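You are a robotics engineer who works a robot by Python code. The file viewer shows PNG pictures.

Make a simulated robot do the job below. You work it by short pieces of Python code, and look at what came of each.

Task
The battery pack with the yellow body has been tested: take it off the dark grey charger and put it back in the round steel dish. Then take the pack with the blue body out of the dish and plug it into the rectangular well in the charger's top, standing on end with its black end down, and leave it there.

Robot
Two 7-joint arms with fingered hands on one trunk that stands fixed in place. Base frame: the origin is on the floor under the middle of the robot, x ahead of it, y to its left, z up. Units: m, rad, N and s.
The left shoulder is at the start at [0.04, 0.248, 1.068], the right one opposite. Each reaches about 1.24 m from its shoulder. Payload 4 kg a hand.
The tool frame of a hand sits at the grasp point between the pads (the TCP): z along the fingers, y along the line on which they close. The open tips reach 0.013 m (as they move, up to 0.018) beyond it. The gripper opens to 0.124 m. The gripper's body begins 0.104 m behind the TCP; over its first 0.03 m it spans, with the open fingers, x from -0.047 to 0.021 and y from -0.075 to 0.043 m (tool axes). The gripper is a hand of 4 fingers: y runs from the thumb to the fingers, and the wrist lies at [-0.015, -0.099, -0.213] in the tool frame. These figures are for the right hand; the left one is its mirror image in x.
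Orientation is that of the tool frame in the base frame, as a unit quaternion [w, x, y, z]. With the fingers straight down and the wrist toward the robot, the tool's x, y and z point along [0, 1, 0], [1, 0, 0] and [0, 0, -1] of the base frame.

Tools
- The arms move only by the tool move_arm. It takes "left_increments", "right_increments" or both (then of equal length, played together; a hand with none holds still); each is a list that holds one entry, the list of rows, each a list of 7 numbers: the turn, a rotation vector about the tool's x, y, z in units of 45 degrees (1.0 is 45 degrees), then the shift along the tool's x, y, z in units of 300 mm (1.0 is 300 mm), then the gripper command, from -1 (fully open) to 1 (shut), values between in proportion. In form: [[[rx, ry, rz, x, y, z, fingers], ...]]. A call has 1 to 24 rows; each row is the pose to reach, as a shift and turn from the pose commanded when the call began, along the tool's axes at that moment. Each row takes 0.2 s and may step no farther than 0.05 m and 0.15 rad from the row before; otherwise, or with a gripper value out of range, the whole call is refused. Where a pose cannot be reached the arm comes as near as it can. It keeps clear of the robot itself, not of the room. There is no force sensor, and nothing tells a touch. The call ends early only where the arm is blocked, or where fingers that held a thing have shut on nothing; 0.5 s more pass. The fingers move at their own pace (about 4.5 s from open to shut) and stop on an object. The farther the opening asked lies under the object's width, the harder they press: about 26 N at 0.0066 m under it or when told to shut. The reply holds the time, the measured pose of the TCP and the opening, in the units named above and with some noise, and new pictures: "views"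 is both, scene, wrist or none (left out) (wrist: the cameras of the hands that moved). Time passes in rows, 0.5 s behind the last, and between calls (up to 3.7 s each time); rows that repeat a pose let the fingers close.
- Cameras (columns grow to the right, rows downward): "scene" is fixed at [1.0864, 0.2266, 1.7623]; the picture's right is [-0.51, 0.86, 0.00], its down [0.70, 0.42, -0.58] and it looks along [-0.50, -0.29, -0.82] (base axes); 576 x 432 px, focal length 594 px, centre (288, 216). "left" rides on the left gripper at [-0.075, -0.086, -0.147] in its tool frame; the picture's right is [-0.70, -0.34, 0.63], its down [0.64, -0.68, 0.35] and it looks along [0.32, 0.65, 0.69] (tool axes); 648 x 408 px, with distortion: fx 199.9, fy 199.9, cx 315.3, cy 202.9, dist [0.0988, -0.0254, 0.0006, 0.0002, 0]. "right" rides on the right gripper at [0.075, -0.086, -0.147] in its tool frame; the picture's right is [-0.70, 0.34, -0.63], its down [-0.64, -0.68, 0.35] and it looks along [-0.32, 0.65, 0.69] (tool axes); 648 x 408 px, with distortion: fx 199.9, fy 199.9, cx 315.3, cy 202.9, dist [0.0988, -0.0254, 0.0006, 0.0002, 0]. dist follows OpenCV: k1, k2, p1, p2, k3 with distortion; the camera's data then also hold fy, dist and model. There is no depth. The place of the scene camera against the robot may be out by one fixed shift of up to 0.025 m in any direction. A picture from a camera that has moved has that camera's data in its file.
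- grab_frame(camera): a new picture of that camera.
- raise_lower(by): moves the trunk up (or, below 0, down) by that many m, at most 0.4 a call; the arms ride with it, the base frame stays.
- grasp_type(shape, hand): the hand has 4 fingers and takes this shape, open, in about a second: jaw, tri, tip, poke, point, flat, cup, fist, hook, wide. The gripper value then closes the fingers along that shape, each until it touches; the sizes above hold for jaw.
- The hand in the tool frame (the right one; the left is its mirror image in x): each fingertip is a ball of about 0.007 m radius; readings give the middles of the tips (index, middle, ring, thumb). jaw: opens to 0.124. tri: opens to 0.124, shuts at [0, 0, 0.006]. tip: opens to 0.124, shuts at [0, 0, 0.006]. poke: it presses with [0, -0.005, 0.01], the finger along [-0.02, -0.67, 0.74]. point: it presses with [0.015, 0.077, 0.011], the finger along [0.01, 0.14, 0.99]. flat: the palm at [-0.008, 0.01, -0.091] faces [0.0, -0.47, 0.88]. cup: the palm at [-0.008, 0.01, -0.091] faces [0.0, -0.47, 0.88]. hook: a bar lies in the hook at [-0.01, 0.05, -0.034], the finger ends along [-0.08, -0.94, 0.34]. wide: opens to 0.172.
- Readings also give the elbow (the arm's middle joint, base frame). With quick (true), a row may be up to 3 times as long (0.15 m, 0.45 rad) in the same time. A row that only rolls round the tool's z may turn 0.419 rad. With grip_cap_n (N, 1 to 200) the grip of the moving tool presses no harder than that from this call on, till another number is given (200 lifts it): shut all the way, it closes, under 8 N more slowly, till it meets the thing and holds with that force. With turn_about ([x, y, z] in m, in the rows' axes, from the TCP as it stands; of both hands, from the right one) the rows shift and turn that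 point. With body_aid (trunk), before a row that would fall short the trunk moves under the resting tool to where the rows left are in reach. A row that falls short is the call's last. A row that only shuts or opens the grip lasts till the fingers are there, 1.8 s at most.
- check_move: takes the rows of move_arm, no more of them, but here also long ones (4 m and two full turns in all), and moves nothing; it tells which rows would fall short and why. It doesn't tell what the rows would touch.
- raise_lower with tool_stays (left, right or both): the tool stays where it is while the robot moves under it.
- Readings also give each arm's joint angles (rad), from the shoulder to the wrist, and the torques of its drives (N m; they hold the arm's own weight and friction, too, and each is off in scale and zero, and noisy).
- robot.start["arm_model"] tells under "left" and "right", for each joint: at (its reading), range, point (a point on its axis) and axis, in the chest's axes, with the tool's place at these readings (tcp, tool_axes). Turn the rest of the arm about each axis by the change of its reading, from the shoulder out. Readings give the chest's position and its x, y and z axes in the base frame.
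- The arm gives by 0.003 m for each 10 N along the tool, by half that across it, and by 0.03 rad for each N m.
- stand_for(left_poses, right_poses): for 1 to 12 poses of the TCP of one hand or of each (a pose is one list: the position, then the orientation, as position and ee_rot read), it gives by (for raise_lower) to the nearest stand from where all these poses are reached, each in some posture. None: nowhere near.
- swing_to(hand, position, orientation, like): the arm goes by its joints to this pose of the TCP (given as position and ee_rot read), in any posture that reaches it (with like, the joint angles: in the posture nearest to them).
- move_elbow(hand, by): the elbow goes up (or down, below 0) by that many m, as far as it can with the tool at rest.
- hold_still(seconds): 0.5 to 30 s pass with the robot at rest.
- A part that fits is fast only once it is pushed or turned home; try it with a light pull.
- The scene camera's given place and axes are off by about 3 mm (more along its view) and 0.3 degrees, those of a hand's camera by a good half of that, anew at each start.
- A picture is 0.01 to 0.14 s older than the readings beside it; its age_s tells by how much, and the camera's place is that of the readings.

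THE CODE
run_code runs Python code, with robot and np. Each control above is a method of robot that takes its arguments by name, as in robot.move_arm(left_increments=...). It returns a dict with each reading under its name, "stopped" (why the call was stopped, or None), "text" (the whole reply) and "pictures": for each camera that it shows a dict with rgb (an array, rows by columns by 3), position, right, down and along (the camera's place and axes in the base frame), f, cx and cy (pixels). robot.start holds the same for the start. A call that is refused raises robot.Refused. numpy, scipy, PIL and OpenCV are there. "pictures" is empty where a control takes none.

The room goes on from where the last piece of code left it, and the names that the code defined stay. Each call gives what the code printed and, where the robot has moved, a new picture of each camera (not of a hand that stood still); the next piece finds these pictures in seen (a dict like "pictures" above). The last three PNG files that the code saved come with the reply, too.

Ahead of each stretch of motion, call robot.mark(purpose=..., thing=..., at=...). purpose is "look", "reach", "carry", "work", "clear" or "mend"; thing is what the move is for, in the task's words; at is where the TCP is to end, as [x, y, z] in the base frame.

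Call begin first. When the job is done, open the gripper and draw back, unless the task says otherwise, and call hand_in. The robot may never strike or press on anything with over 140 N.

Request:
begin()

```text
The code runs in /workdir/runs/start0.
time_s: 0.0
left_position: [0.6797, 0.3534, 1.2367]
left_ee_rot: [0.0, 0.707, 0.707, 0.001]
left_finger_gap: 0.1237
left_shape: jaw
left_fingertips: [[-0.0071, 0.0693, 0.0047], [0.0095, 0.0689, 0.0048], [0.0257, 0.0704, 0.0], [-0.0002, -0.069, 0.0016]]
left_joint angles: [1.674, 0.84, -0.641, 1.827, 1.197, -2.016, 0.691]
left_joint torques: [29.43, 3.65, 11.57, 0.37, -0.6, 1.22, 0.35]
left_elbow: [0.4051, 0.6169, 1.0823]
right_position: [0.5835, -0.2447, 1.2085]
right_ee_rot: [-0.001, 0.707, 0.707, -0.001]
right_finger_gap: 0.1236
right_shape: jaw
right_fingertips: [[0.0081, 0.0689, 0.0048], [-0.0089, 0.0688, 0.0054], [-0.026, 0.069, -0.0003], [0.0004, -0.0686, 0.0021]]
right_joint angles: [1.798, 0.86, -0.819, 2.093, -1.756, 1.998, -2.087]
right_joint torques: [24.69, -5.05, 11.38, -3.95, -0.44, -0.17, -0.21]
right_elbow: [0.3952, -0.6269, 1.1232]
trunk travel left (down, up): [-0.231, 0.247]
chest position: [0.0056, 0.001, 1.0719]
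chest axes: [[0.9886, 0.0001, -0.1509], [-0.0002, 1.0, -0.0003], [0.1509, 0.0003, 0.9886]]
at 0 s; pictures: scene, right, left
```

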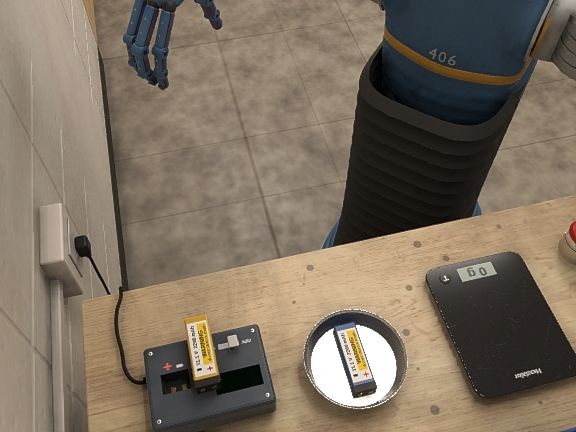

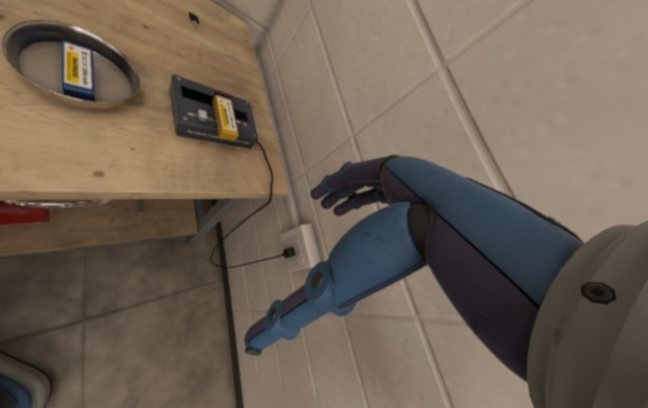

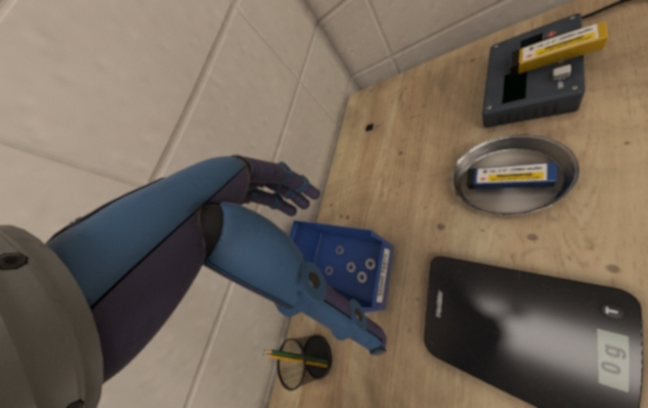

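```python
from PIL import Image
import cv2
s=robot.start
print([k for k in s])
for k,p in s['pictures'].items():
    print(k,{a:(b if a!='rgb' else b.shape) for a,b in p.items()})
print(s['arm_model'])
def crop(p,box,sc,name):
    im=Image.fromarray(p['rgb']).crop(box)
    im=im.resize((im.width*sc,im.height*sc),Image.BICUBIC); im.save(name)
P0=s['pictures']
crop(P0['scene'],(130,295,290,432),7,'a.png')
crop(P0['scene'],(290,295,425,425),7,'b.png')
crop(P0['left'],(440,0,640,220),5,'c.png')
```

```text
['stopped', 'text', 'time_s', 'left_position', 'left_ee_rot', 'left_finger_gap', 'left_shape', 'left_fingertips', 'left_joint angles', 'left_joint torques', 'left_elbow', 'right_position', 'right_ee_rot', 'right_finger_gap', 'right_shape', 'right_fingertips', 'right_joint angles', 'right_joint torques', 'right_elbow', 'trunk travel left (down, up)', 'chest position', 'chest axes', 'pictures', 'arm_model']
scene {'position': array([1.0864, 0.2266, 1.7623]), 'right': array([-0.5091,  0.8607,  0.    ]), 'down': array([ 0.7032,  0.4159, -0.5767]), 'along': array([-0.4963, -0.2935, -0.817 ]), 'f': 593.5, 'cx': 288.0, 'cy': 216.0, 'age_s': 0.101, 'rgb': (432, 576, 3)}
right {'position': array([ 0.4976, -0.1713,  1.355 ]), 'right': array([ 0.337 , -0.6956,  0.6344]), 'down': array([-0.6821, -0.6449, -0.3448]), 'along': array([ 0.649 , -0.3165, -0.6918]), 'f': 199.9, 'cx': 315.3, 'cy': 202.9, 'fy': 199.9, 'dist': array([ 0.0988, -0.0254,  0.0006,  0.0002,  0.    ]), 'model': 'radial', 'age_s': 0.041, 'rgb': (408, 648, 3)}
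left {'position': array([0.5949, 0.2784, 1.3832]), 'right': array([-0.336 , -0.6974, -0.633 ]), 'down': array([-0.6827,  0.6433, -0.3465]), 'along': array([ 0.6489,  0.3157, -0.6922]), 'f': 199.9, 'cx': 315.3, 'cy': 202.9, 'fy': 199.9, 'dist': array([ 0.0988, -0.0254,  0.0006,  0.0002,  0.    ]), 'model': 'radial', 'age_s': 0.035, 'rgb': (408, 648, 3)}
{'left': {'at': [1.67377, 0.83915, -0.63984, 1.82771, 1.19817, -2.01603, 0.6908], 'range': [[-1.15192, 2.96706], [-0.40143, 2.56563], [-2.56563, 2.56563], [0.03491, 2.51327], [-2.86234, 2.86234], [-2.00713, 2.00713], [-3.00197, 3.00197]], 'point': [[0.0342, 0.1624, 0.0014], [0.0342, 0.2477, 0.0015], [0.1378, 0.3638, 0.0128], [0.3925, 0.62, 0.07], [0.4462, 0.5543, 0.2032], [0.5032, 0.3666, 0.464], [0.5427, 0.3666, 0.4258]], 'axis': [[0.0, -1.0, -0.0003], [-0.108, -0.0003, 0.9941], [-0.6642, -0.744, -0.0724], [0.6578, -0.5358, -0.5293], [-0.1746, 0.5752, -0.7992], [-0.4428, -0.7708, -0.458], [-0.7185, -0.0005, 0.6956]], 'slides': [False, False, False, False, False, False, False], 'tcp': [0.6341, 0.3517, 0.2688], 'tool_axes': [[-0.0005, 1.0, 0.0003], [0.9879, 0.0004, 0.1552], [0.1552, 0.0004, -0.9879]]}, 'right': {'at': [1.79699, 0.86062, -0.81838, 2.09317, -1.75528, 1.9991, -2.08759], 'range': [[-1.15192, 2.96706], [-0.40143, 2.56563], [-2.56563, 2.56563], [0.03491, 2.51327], [-2.86234, 2.86234], [-2.00713, 2.00713], [-3.00197, 3.00197]], 'point': [[0.0342, -0.1631, 0.0013], [0.0342, -0.2484, 0.0013], [0.1332, -0.3667, 0.0246], [0.3782, -0.6253, 0.1079], [0.4075, -0.5192, 0.2211], [0.4122, -0.2611, 0.4209], [0.4517, -0.2611, 0.3827]], 'axis': [[0.0, -1.0, -0.0003], [0.2294, 0.0003, -0.9733], [0.6346, -0.7582, 0.1493], [-0.6718, -0.4458, 0.5915], [0.0144, 0.7906, 0.6122], [-0.6048, 0.4944, -0.6243], [0.7183, 0.0002, -0.6957]],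 'slides': [False, False, False, False, False, False, False], 'tcp': [0.5431, -0.2461, 0.2257], 'tool_axes': [[0.0001, 1.0, 0.0005], [0.9879, -0.0002, 0.155], [0.155, 0.0004, -0.9879]]}}
at 0 s; pictures: a.png, b.png, c.png
```

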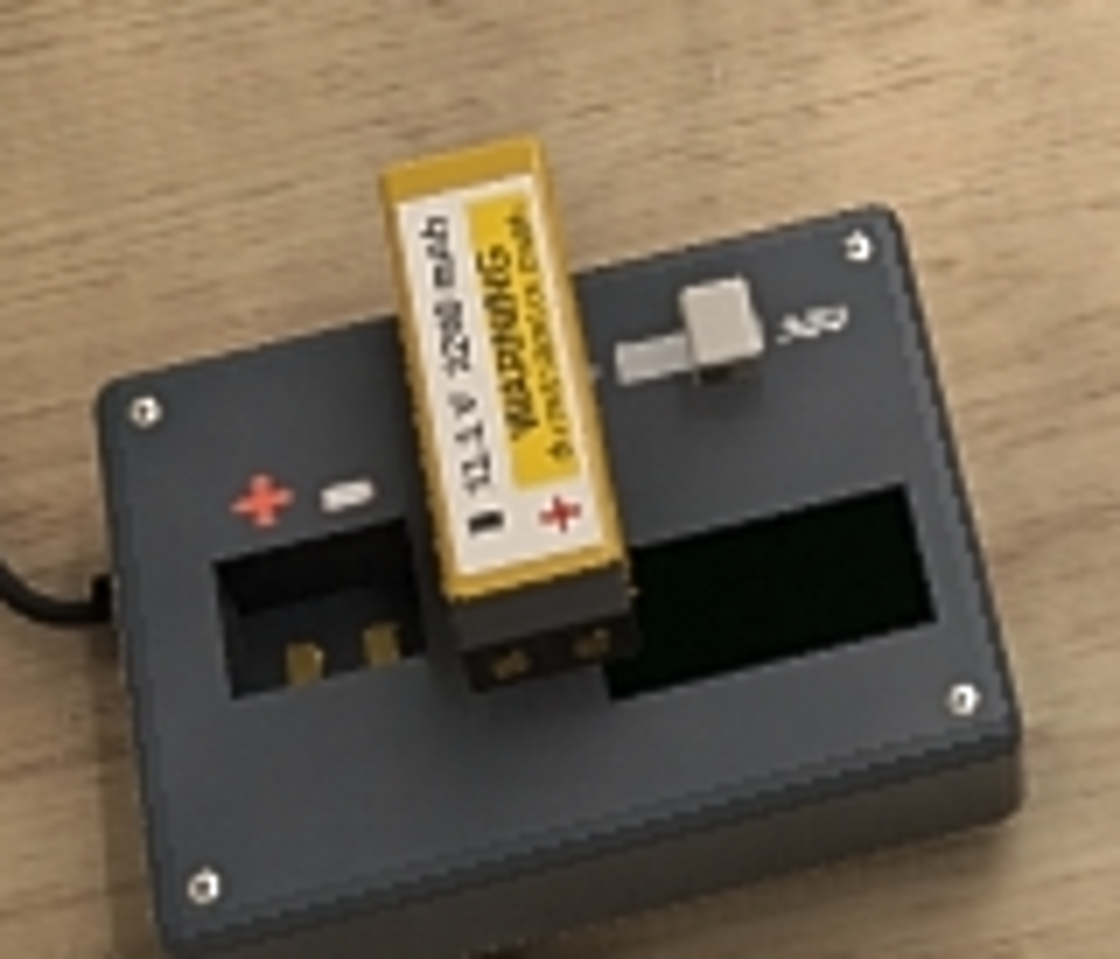

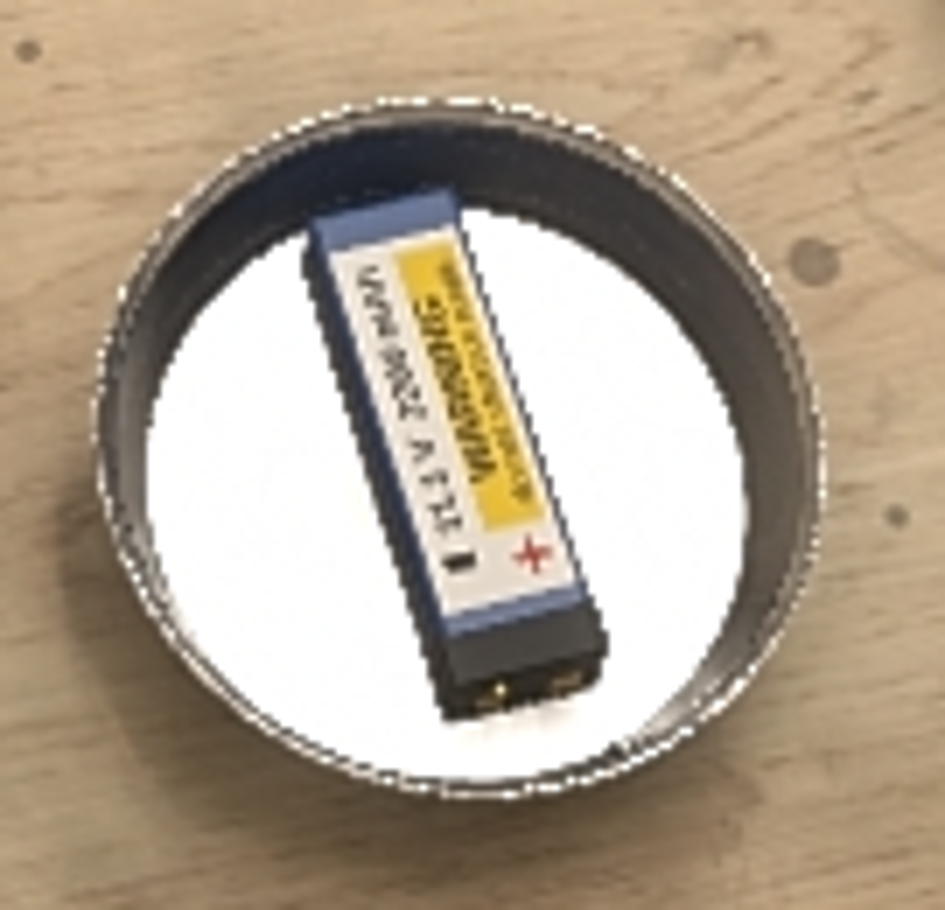

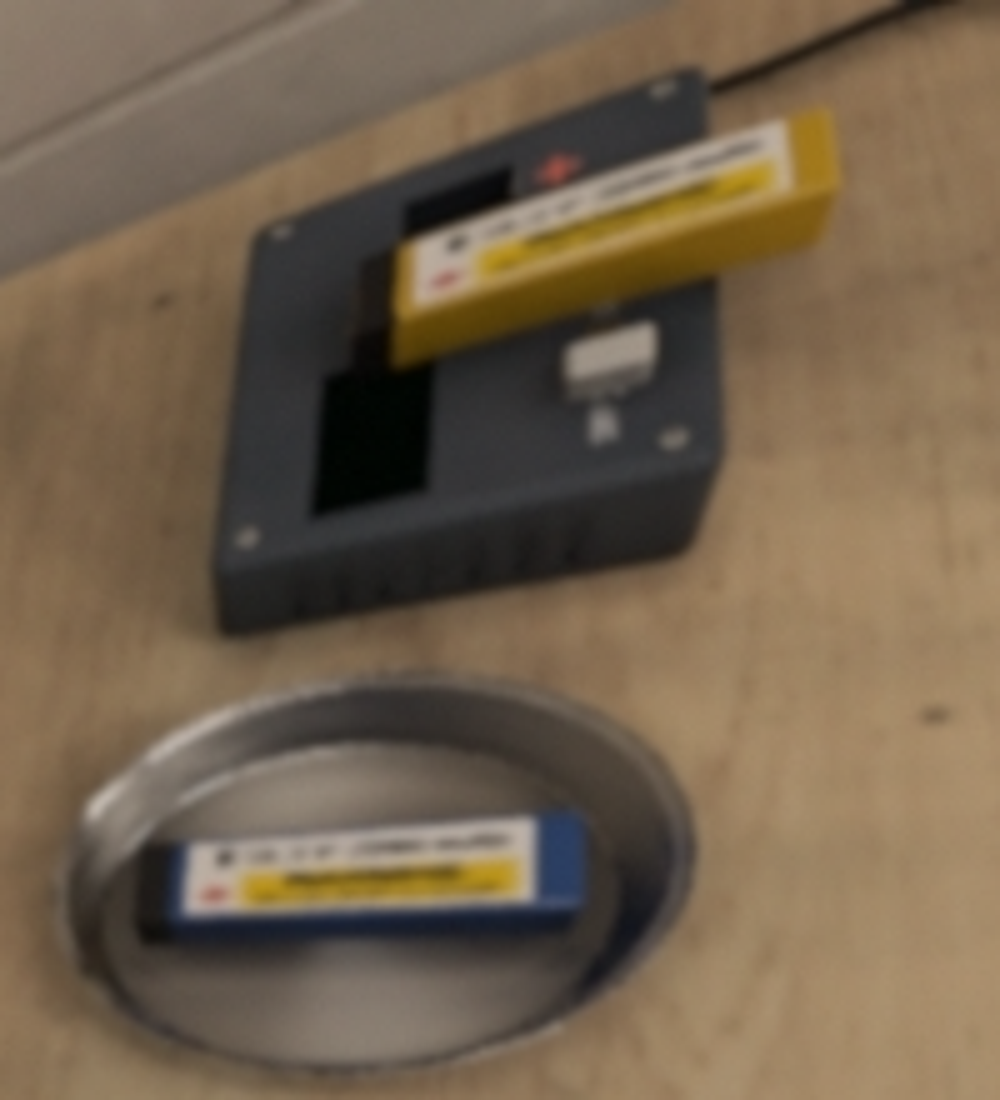

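```python
from scipy.spatial.transform import Rotation as Rot
from scipy.optimize import least_squares
def avg(cam,n=8):
    ps=[robot.grab_frame(camera=cam) for _ in range(n)]
    ps=[p['pictures'][cam] for p in ps]
    q=dict(ps[-1]); q['rgb']=np.mean([p['rgb'].astype(float) for p in ps],0).round().astype(np.uint8)
    for k in ['position','right','down','along']: q[k]=np.mean([p[k] for p in ps],0)
    return q
A0={c:avg(c) for c in ['scene','left','right']}
for c in A0: print(c,A0[c]['position'],A0[c]['along'])
def gcrop(p,box,sc,name,step=10,gamma=1.0,pts=None):
    from PIL import ImageDraw
    x0,y0,x1,y1=box
    a=p['rgb'].astype(float)/255
    a=(a**gamma*255).astype(np.uint8)
    im=Image.fromarray(a).crop(box)
    im=im.resize((im.width*sc,im.height*sc),Image.BICUBIC)
    d=ImageDraw.Draw(im)
    if step:
      for x in range((x0//step+1)*step,x1,step):
        d.line([((x-x0)*sc,0),((x-x0)*sc,8)],fill=(0,255,0)); d.text(((x-x0)*sc+2,8),str(x),fill=(0,255,0))
      for y in range((y0//step+1)*step,y1,step):
        d.line([(0,(y-y0)*sc),(8,(y-y0)*sc)],fill=(0,255,0)); d.text((10,(y-y0)*sc-5),str(y),fill=(0,255,0))
    if pts is not None:
        for u,v in pts:
            X=(u-x0)*sc;Y=(v-y0)*sc
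            d.line([(X-5,Y),(X+5,Y)],fill=(0,255,255)); d.line([(X,Y-5),(X,Y+5)],fill=(0,255,255))
    im.save(name)
gcrop(A0['right'],(160,60,275,160),9,'a.png',gamma=0.7)
gcrop(A0['right'],(0,10,150,120),7,'b.png',gamma=0.7)
gcrop(A0['left'],(470,0,620,135),7,'c.png',gamma=0.7)
```

```text
scene [1.0864 0.2266 1.7623] [-0.4963 -0.2935 -0.817 ]
left [0.5949 0.2784 1.3832] [ 0.6489  0.3157 -0.6922]
right [ 0.4976 -0.1713  1.355 ] [ 0.649  -0.3165 -0.6918]
at 0 s; pictures: a.png, b.png, c.png
```

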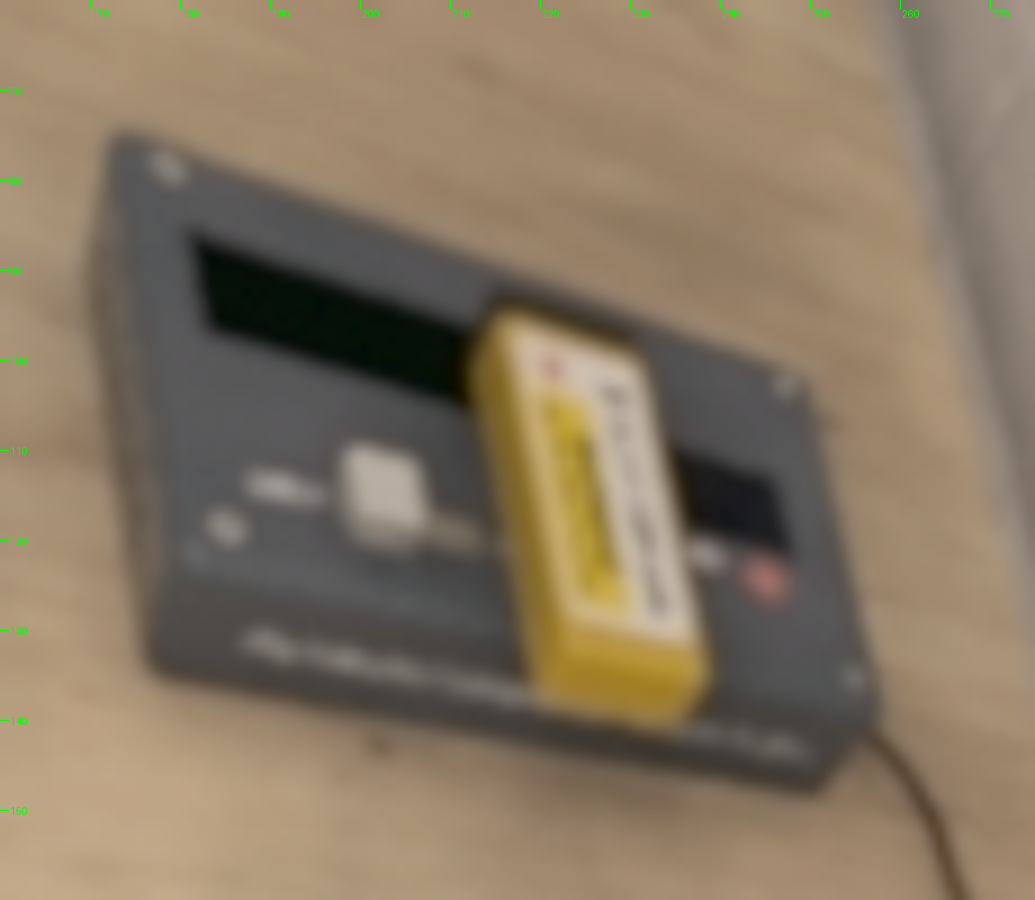

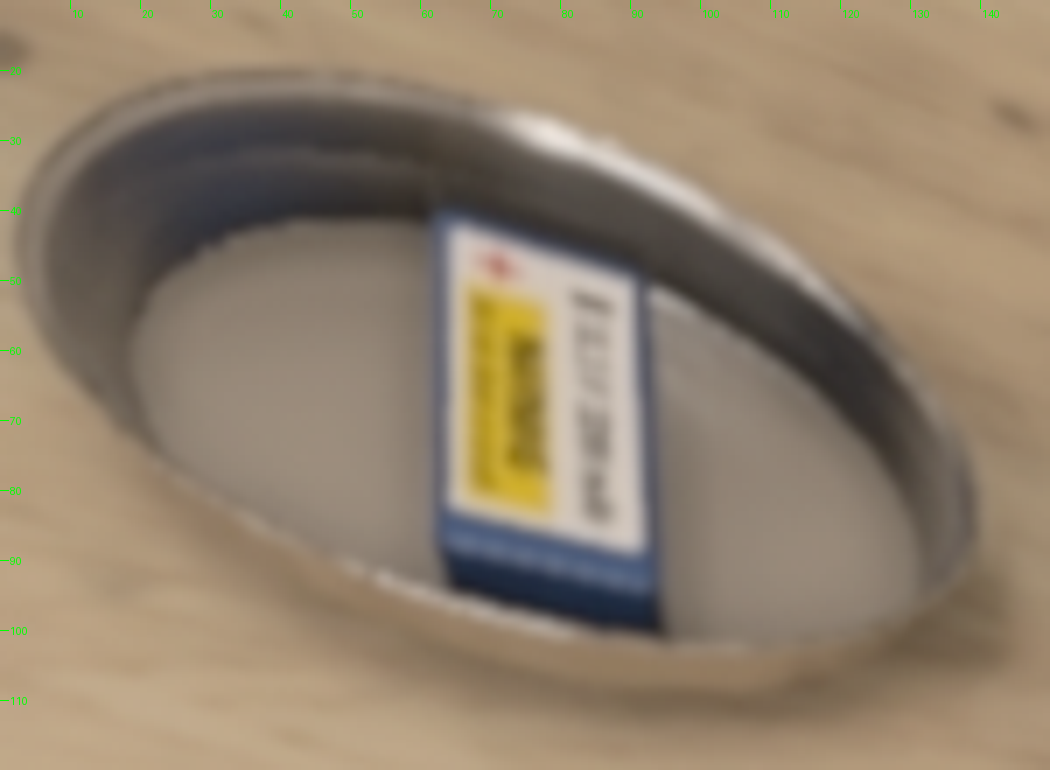

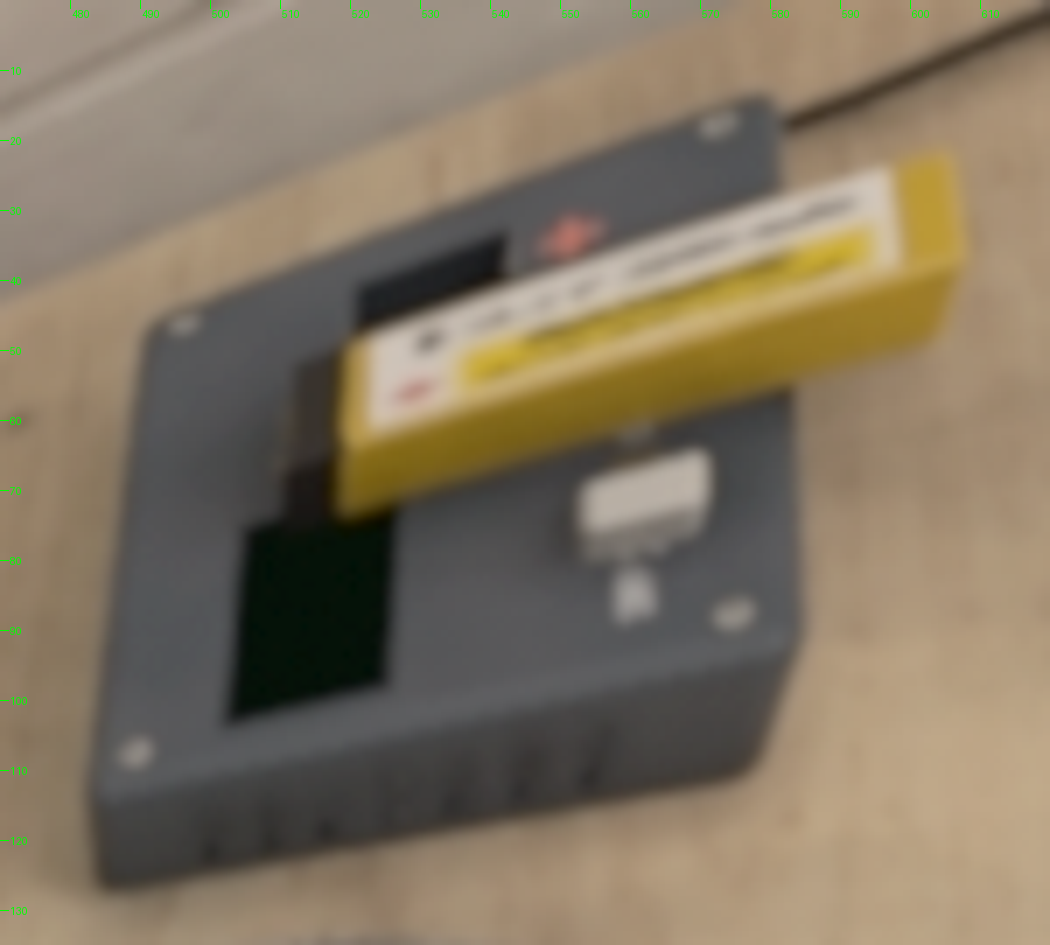

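```python
def camR(p):
    M=np.array([p['right'],p['down'],p['along']],float).T
    U,_,Vt=np.linalg.svd(M); return U@Vt
def proj(p,X):
    X=np.atleast_2d(X); c=(X-p['position'])@camR(p)
    x=c[:,0]/c[:,2]; y=c[:,1]/c[:,2]
    if 'dist' in p:
        k1,k2,p1,p2,k3=p['dist']; r2=x*x+y*y; g=1+k1*r2+k2*r2*r2
        x,y=x*g+2*p1*x*y+p2*(r2+2*x*x), y*g+p1*(r2+2*y*y)+2*p2*x*y
    return np.c_[p['cx']+p['f']*x,p['cy']+p['f']*y]
def ray(p,uv):
    xd=(uv[0]-p['cx'])/p['f']; yd=(uv[1]-p['cy'])/p['f']; x,y=xd,yd
    if 'dist' in p:
        k1,k2,p1,p2,k3=p['dist']
        for _ in range(100):
            r2=x*x+y*y; g=1+k1*r2+k2*r2*r2
            x,y=(xd-2*p1*x*y-p2*(r2+2*x*x))/g,(yd-p1*(r2+2*y*y)-2*p2*x*y)/g
    d=camR(p)@np.array([x,y,1]); return d/np.linalg.norm(d)
def onz(p,uv,z):
    d=ray(p,uv); return p['position']+d*(z-p['position'][2])/d[2]
def tri(obs):
    A=np.zeros((3,3));b=np.zeros(3)
    for p,uv in obs:
        d=ray(p,uv);M=np.eye(3)-np.outer(d,d);A+=M;b+=M@p['position']
    X=np.linalg.solve(A,b); return X,[np.round(proj(p,X)[0]-uv,1).tolist() for p,uv in obs]
np.set_printoptions(precision=4,suppress=True)
sa=lambda X,Y:(130+X/7,295+Y/7); sb=lambda X,Y:(290+X/7,295+Y/7)
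ra=lambda X,Y:(160+X/9,60+Y/9); rb=lambda X,Y:(X/7,10+Y/7)
la=lambda X,Y:(470+X/7,Y/7); lb=lambda X,Y:(440+X/5,Y/5)
F={'scr_nearL':dict(scene=sa(858,246),right=ra(226,527),left=la(733,614)),
'scr_farL':dict(scene=sa(963,698),right=ra(168,167),left=la(135,752)),
'scr_farR':dict(scene=sa(204,886),right=ra(785,384),left=la(183,324)),
'scr_nearR':dict(scene=sa(144,410),right=ra(853,677),left=la(717,124)),
'plus':dict(scene=sa(262,500),right=ra(766,578),left=la(570,236)),
'disp_far':dict(scene=sa(936,619),right=ra(189,230),left=la(227,724)),
'disp_near':dict(scene=sa(904,484),right=ra(211,328),left=la(386,683)),
'well_nearR':dict(scene=sa(215,563),right=ra(793,560),left=la(508,231)),
'well_farR':dict(scene=sa(233,699),right=ra(775,478),left=la(359,287)),
'yplus':dict(scene=sa(560,514),right=ra(552,367),left=la(414,392)),
'yminus':dict(scene=sa(486,522),right=ra(613,393),left=la(430,341)),
'bplus':dict(scene=sb(532,554),right=rb(497,265),left=lb(214,894)),
'bminus':dict(scene=sb(459,561),right=rb(591,299),left=lb(226,857)),
'sw':dict(scene=sa(718,316),right=ra(384,485),left=la(645,492)),
}
for k,o in F.items():
    print(k,*tri([(A0[c],o[c]) for c in ['left','right']]),*tri([(A0[c],o[c]) for c in o]))
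def adj(p,dp,dr):
    q=dict(p); R=Rot.from_rotvec(dr).as_matrix()@camR(p)
    q['position']=p['position']+dp; q['right'],q['down'],q['along']=R.T; return q
keys=list(F)
def unpack(v): return {c:adj(A0[c],v[i*6:i*6+3],v[i*6+3:i*6+6]) for i,c in enumerate(['scene','left','right'])},v[18:].reshape(-1,3)
def res(v):
    C,X=unpack(v); r=[]
    for k,x in zip(keys,X):
        for c,uv in F[k].items(): r+=list((proj(C[c],x)[0]-uv)/0.4)
    r+=list(v[0:3]/0.015)+list(v[3:6]/0.004)+list(v[6:9]/0.0015)+list(v[9:12]/0.003)+list(v[12:15]/0.0015)+list(v[15:18]/0.003)
    z=X[:9,2]; r+=list((z-z.mean())/0.0007)
    return r
v0=np.r_[np.zeros(18),np.concatenate([tri([(A0[c],F[k][c]) for c in F[k]])[0] for k in keys])]
sol=least_squares(res,v0); C0,X=unpack(sol.x); print(sol.cost,sol.x[:18].reshape(3,6))
for k,x in zip(keys,X): print(k,x)
```

```text
scr_nearL [ 0.8021 -0.0114  0.953 ] [[0.5, 0.6], [0.5, -0.3]] [ 0.8001 -0.0085  0.9546] [[-3.2, -0.6], [-1.4, -1.5], [0.1, 1.8]]
scr_farL [0.8716 0.0577 0.9529] [[0.3, 0.5], [0.5, -0.3]] [0.8699 0.0604 0.9539] [[-3.5, -0.8], [-1.3, -1.6], [-0.4, 1.7]]
scr_farR [ 0.9767 -0.0464  0.9523] [[0.2, 0.5], [0.3, -0.2]] [ 0.9743 -0.0443  0.9536] [[-2.5, -0.6], [-0.6, -1.0], [0.2, 1.1]]
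scr_nearR [ 0.9076 -0.1162  0.9521] [[0.4, 0.7], [0.4, -0.3]] [ 0.9046 -0.1136  0.9543] [[-2.4, -0.3], [-0.7, -1.0], [0.9, 1.1]]
plus [ 0.9099 -0.0835  0.9537] [[0.2, 0.5], [0.3, -0.2]] [ 0.9076 -0.0811  0.9553] [[-2.5, -0.6], [-0.8, -1.0], [0.3, 1.2]]
disp_far [0.8606 0.0441 0.9534] [[0.3, 0.4], [0.4, -0.2]] [0.8591 0.0471 0.9542] [[-3.6, -1.0], [-1.4, -1.6], [-0.7, 1.8]]
disp_near [0.8415 0.0241 0.9542] [[0.2, 0.3], [0.3, -0.2]] [0.8395 0.0271 0.9556] [[-3.6, -0.8], [-1.7, -1.6], [-0.5, 1.6]]
well_nearR [ 0.9251 -0.0836  0.952 ] [[0.3, 0.6], [0.4, -0.3]] [ 0.9226 -0.0814  0.9536] [[-2.3, -0.4], [-0.6, -1.0], [0.5, 1.1]]
well_farR [ 0.9442 -0.0644  0.9519] [[0.2, 0.4], [0.3, -0.2]] [ 0.9423 -0.0622  0.9529] [[-2.5, -0.8], [-0.7, -0.9], [-0.0, 1.2]]
yplus [ 0.8875 -0.0236  0.9768] [[0.2, 0.4], [0.3, -0.2]] [ 0.8854 -0.0211  0.9781] [[-3.0, -0.7], [-1.1, -1.2], [-0.1, 1.4]]
yminus [ 0.8959 -0.0351  0.9772] [[0.2, 0.5], [0.3, -0.2]] [ 0.894  -0.0326  0.9782] [[-2.9, -0.8], [-1.0, -1.2], [-0.2, 1.5]]
bplus [0.7704 0.1587 0.9399] [[0.3, 0.4], [0.6, -0.2]] [0.7697 0.1621 0.94  ] [[-4.0, -0.9], [-2.0, -2.0], [-1.2, 1.9]]
bminus [0.7791 0.1469 0.9406] [[0.2, 0.3], [0.4, -0.1]] [0.7785 0.1501 0.9406] [[-3.8, -1.0], [-2.0, -1.8], [-1.3, 1.7]]
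sw [ 0.8334 -0.0231  0.9639] [[0.4, 0.7], [0.5, -0.3]] [ 0.8314 -0.0208  0.9655] [[-2.6, -0.4], [-1.0, -1.3], [0.4, 1.5]]
8.259235727459572 [[ 0.     -0.0107 -0.0085  0.0017  0.0008  0.0033]
 [-0.0006  0.0003  0.0003 -0.0003  0.0004 -0.0031]
 [ 0.0006 -0.0002 -0.0002 -0.0015 -0.0015  0.0004]]
scr_nearL [ 0.8015 -0.0121  0.9538]
scr_farL [0.8708 0.0567 0.9538]
scr_farR [ 0.9749 -0.0474  0.9539]
scr_nearR [ 0.9058 -0.1166  0.9539]
plus [ 0.9088 -0.0845  0.9543]
disp_far [0.86   0.0434 0.9538]
disp_near [0.8405 0.0234 0.9544]
well_nearR [ 0.9237 -0.0845  0.9537]
well_farR [ 0.9432 -0.0652  0.9534]
yplus [ 0.8865 -0.0245  0.9777]
yminus [ 0.8951 -0.036   0.9779]
bplus [0.7705 0.1579 0.9396]
bminus [0.7793 0.146  0.9401]
sw [ 0.8328 -0.0243  0.9647]
at 0 s; pictures: none, as the robot has not moved
```

```python
S=C0['scene'];L=C0['left'];Rr=C0['right']
U=np.array([1,1,0])/2**.5; V=np.array([-1,1,0])/2**.5; Z=np.array([0,0,1.])
B=np.array([U,V,Z])  # table coords = B@x
def T(x): return B@np.asarray(x)
def W(t): return B.T@np.asarray(t)
for k,x in zip(keys,X): print(k,T(x))
print('well',[T(onz(S,sa(*q),0.9538)) for q in [(215,563),(233,699),(405,519),(427,655)]])
print('yel top',[T(onz(S,sa(*q),0.9778)) for q in [(383,172),(540,137),(623,560),(452,601),(631,611),(463,650)]])
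print('yel bottom',[T(onz(S,sa(*q),0.9538)) for q in [(472,692),(638,650)]])
print('yel bottom L',[T(onz(L,la(*q),0.9538)) for q in [(338,520),(940,338),(282,527)]])
print('yel top L',[T(onz(L,la(*q),0.9778)) for q in [(342,445),(965,258),(950,150),(346,342),(297,362),(287,465)]])
print('blue top',[T(onz(S,sb(*q),0.9398)) for q in [(312,221),(453,188),(590,598),(447,636),(607,648),(458,686)]])
print('blue top L',[T(onz(L,lb(*q),0.9398)) for q in [(586,815),(586,900),(168,921),(174,845),(140,848)]])
print('switch',[T(onz(S,sa(*q),0.9647)) for q in [(680,290),(744,277),(760,342),(695,357)]])
# table: knots
gcrop(A0['scene'],(70,190,576,432),3,'a.png',step=20)
gcrop(A0['left'],(330,0,648,300),4,'b.png',step=20)
gcrop(A0['right'],(0,0,330,260),4,'c.png',step=20)
```

```text
scr_nearL [ 0.5582 -0.5753  0.9538]
scr_farL [ 0.6558 -0.5756  0.9538]
scr_farR [ 0.6559 -0.7229  0.9539]
scr_nearR [ 0.558  -0.723   0.9539]
plus [ 0.5829 -0.7023  0.9543]
disp_far [ 0.6388 -0.5775  0.9538]
disp_near [ 0.6109 -0.5778  0.9544]
well_nearR [ 0.5934 -0.7128  0.9537]
well_farR [ 0.6208 -0.713   0.9534]
yplus [ 0.6095 -0.6442  0.9777]
yminus [ 0.6074 -0.6584  0.9779]
bplus [ 0.6565 -0.4331  0.9396]
bminus [ 0.6543 -0.4478  0.9401]
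sw [ 0.5717 -0.6061  0.9647]
well [array([ 0.5932, -0.713 ,  0.9538]), array([ 0.6212, -0.7131,  0.9538]), array([ 0.5935, -0.6752,  0.9538]), array([ 0.6218, -0.6752,  0.9538])]
yel top [array([ 0.5296, -0.6667,  0.9778]), array([ 0.5297, -0.6344,  0.9778]), array([ 0.6216, -0.634 ,  0.9778]), array([ 0.6216, -0.6672,  0.9778]), array([ 0.6319, -0.6344,  0.9778]), array([ 0.6315, -0.6666,  0.9778])]
yel bottom [array([ 0.6312, -0.6678,  0.9538]), array([ 0.631 , -0.635 ,  0.9538])]
yel bottom L [array([ 0.6213, -0.6343,  0.9538]), array([ 0.5275, -0.6373,  0.9538]), array([ 0.6316, -0.6376,  0.9538])]
yel top L [array([ 0.6213, -0.6346,  0.9778]), array([ 0.528 , -0.6339,  0.9778]), array([ 0.5281, -0.6652,  0.9778]), array([ 0.622 , -0.6678,  0.9778]), array([ 0.6307, -0.6669,  0.9778]), array([ 0.6309, -0.6339,  0.9778])]
blue top [array([ 0.576 , -0.4554,  0.9398]), array([ 0.5761, -0.424 ,  0.9398]), array([ 0.6681, -0.4249,  0.9398]), array([ 0.6685, -0.4552,  0.9398]), array([ 0.6786, -0.425 ,  0.9398]), array([ 0.6786, -0.4561,  0.9398])]
blue top L [array([ 0.574 , -0.4538,  0.9398]), array([ 0.5741, -0.4252,  0.9398]), array([ 0.6683, -0.4229,  0.9398]), array([ 0.6687, -0.4543,  0.9398]), array([ 0.6784, -0.4541,  0.9398])]
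switch [array([ 0.5637, -0.6129,  0.9647]), array([ 0.5641, -0.5997,  0.9647]), array([ 0.5787, -0.5994,  0.9647]), array([ 0.5787, -0.6127,  0.9647])]
at 0 s; pictures: a.png, b.png, c.png
```

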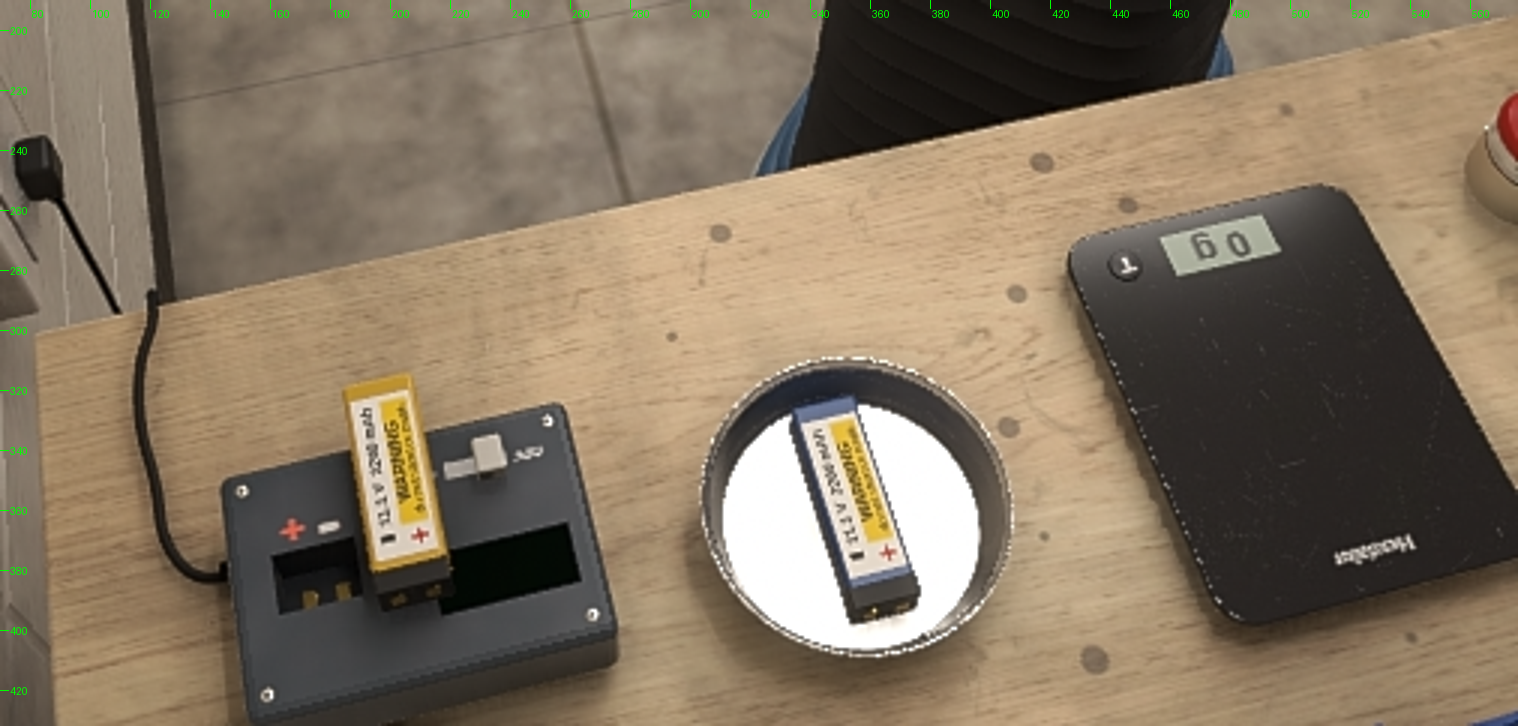

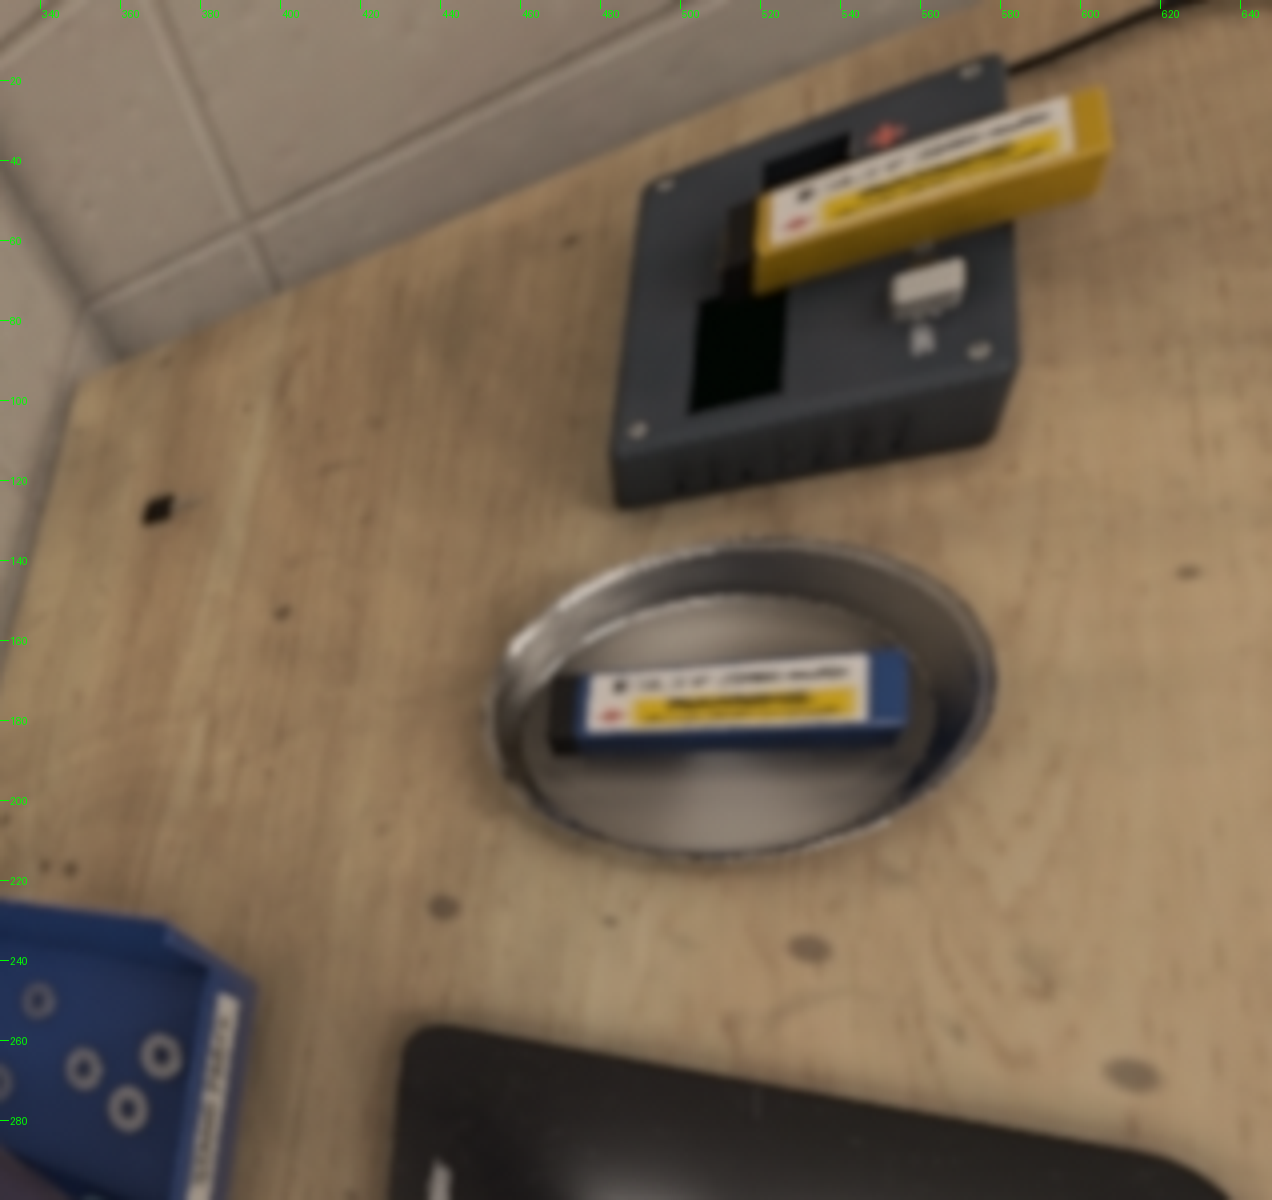

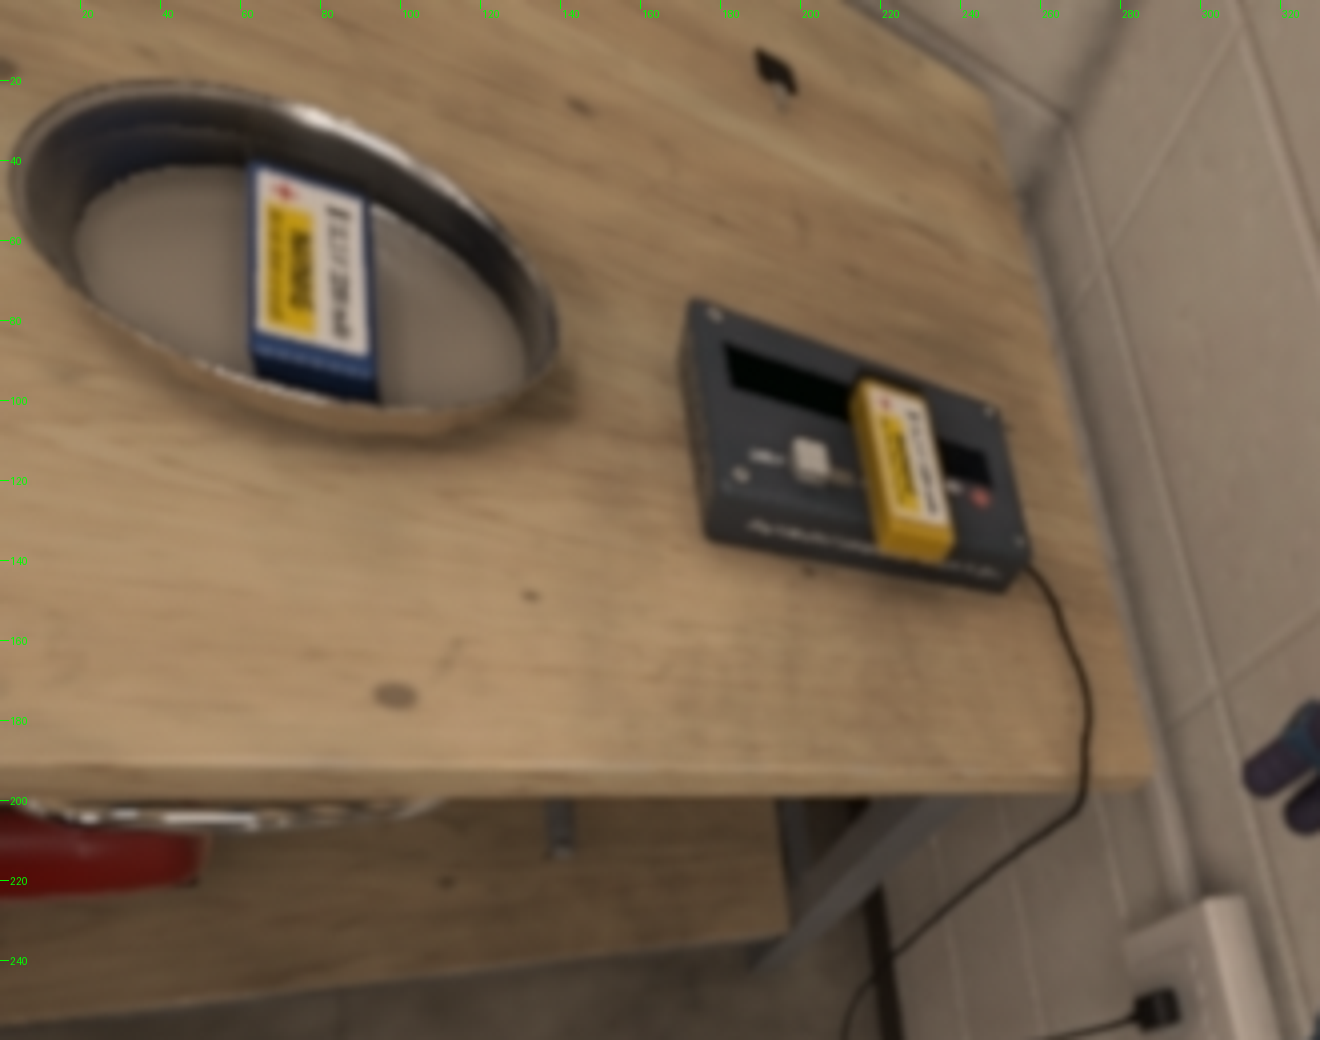

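```python
s3=lambda X,Y:(70+X/3,190+Y/3); l4=lambda X,Y:(330+X/4,Y/4); r4=lambda X,Y:(X/4,Y/4)
for o in [[(S,s3(672,337)),(L,l4(1188,573)),(Rr,r4(531,596))],[(S,s3(720,234)),(Rr,r4(395,696))],[(S,s3(1008,427)),(L,l4(810,948))],[(S,s3(1094,659)),(L,l4(443,907))],[(S,s3(1016,293)),(L,l4(1132,1075))],
  [(S,s3(35,333)),(Rr,r4(1156,777))],[(S,s3(36,165)),(Rr,r4(1158,1010))],[(L,l4(78,380)),(Rr,r4(988,96))],[(L,l4(85,310)),(Rr,r4(1066,122))],[(S,(61,203)),(Rr,(316,262))]]:
    x,e=tri(o); print(T(x),e)
# dish rim fit
rimS=[sb(*q) for q in [(440,100),(250,150),(130,290),(97,450),(150,610),(300,750),(480,795),(680,745),(790,610),(822,470),(780,300),(620,150)]]
rimL=[l4(*q) for q in [(750,538),(600,580),(510,645),(486,715),(560,825),(720,862),(880,825),(975,745),(996,680),(950,595),(850,548)]]
rimR=[r4(*q) for q in [(170,82),(50,110),(10,185),(60,280),(215,372),(400,412),(520,392),(558,330),(500,225),(330,110)]]
floS=[sb(*q) for q in [(480,210),(620,255),(720,380),(745,510),(700,660),(147,480),(190,320),(290,235)]]
floL=[l4(*q) for q in [(735,593),(620,618),(560,655),(850,612)]]
floR=[r4(*q) for q in [(200,165),(110,185),(76,235),(400,215),(490,290),(526,360)]]
def fitc(sets,v0):
    def f(v):
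        return [np.hypot(*(T(onz(p,uv,v[2]))[:2]-v[:2]))-v[3] for p,uvs in sets for uv in uvs]
    s=least_squares(f,v0); return s.x,np.std(s.fun)
print('rim',fitc([(S,rimS),(L,rimL),(Rr,rimR)],[.63,-.44,.94,.08]))
print('floor',fitc([(S,floS),(L,floL),(Rr,floR)],[.63,-.44,.92,.07]))
for z in [0.915,0.917,0.919]:
    print(z,T(onz(S,sb(445,722),z)),T(onz(L,lb(140,942),z)),T(onz(L,lb(570,925),z)))
gcrop(A0['scene'],(100,0,240,100),7,'a.png',step=20,gamma=.7)
gcrop(A0['scene'],(155,355,230,405),14,'b.png',step=10,gamma=.45)
gcrop(A0['scene'],(335,360,390,405),16,'c.png',step=10,gamma=.5)
```

```text
[ 0.5038 -0.4984  0.9013] [[-0.0, -0.0], [-0.2, -0.1], [-0.2, 0.1]]
[ 0.4491 -0.4568  0.901 ] [[0.0, -0.0], [0.1, 0.0]]
[ 0.5958 -0.3434  0.9009] [[0.0, 0.0], [0.0, -0.0]]
[ 0.7182 -0.3459  0.9012] [[0.3, 0.2], [0.2, -0.1]]
[ 0.5237 -0.3112  0.9005] [[0.1, 0.2], [0.4, -0.1]]
[ 0.4169 -0.8273  0.8987] [[-0.2, -0.1], [-0.1, -0.0]]
[ 0.2537 -0.8392  0.82  ] [[0.4, 0.2], [0.2, 0.0]]
[ 1.0658 -0.8286  0.9001] [[0.1, 0.2], [0.2, -0.2]]
[ 1.0679 -0.8966  0.9153] [[-0.1, -0.2], [-0.2, 0.2]]
[ 0.2104 -0.8549  0.9053] [[-2.3, -1.6], [-1.7, -0.5]]
rim (array([ 0.629 , -0.44  ,  0.9421,  0.0744]), np.float64(0.0009814645286988703))
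floor (array([ 0.6289, -0.4405,  0.9162,  0.0631]), np.float64(0.0009116912149319303))
0.915 [ 0.6776 -0.4561  0.915 ] [ 0.6788 -0.4254  0.915 ] [ 0.5748 -0.428   0.915 ]
0.917 [ 0.6782 -0.4565  0.917 ] [ 0.6786 -0.4245  0.917 ] [ 0.575  -0.4271  0.917 ]
0.919 [ 0.6788 -0.4569  0.919 ] [ 0.6783 -0.4237  0.919 ] [ 0.5752 -0.4262  0.919 ]
at 0 s; pictures: a.png, b.png, c.png
```

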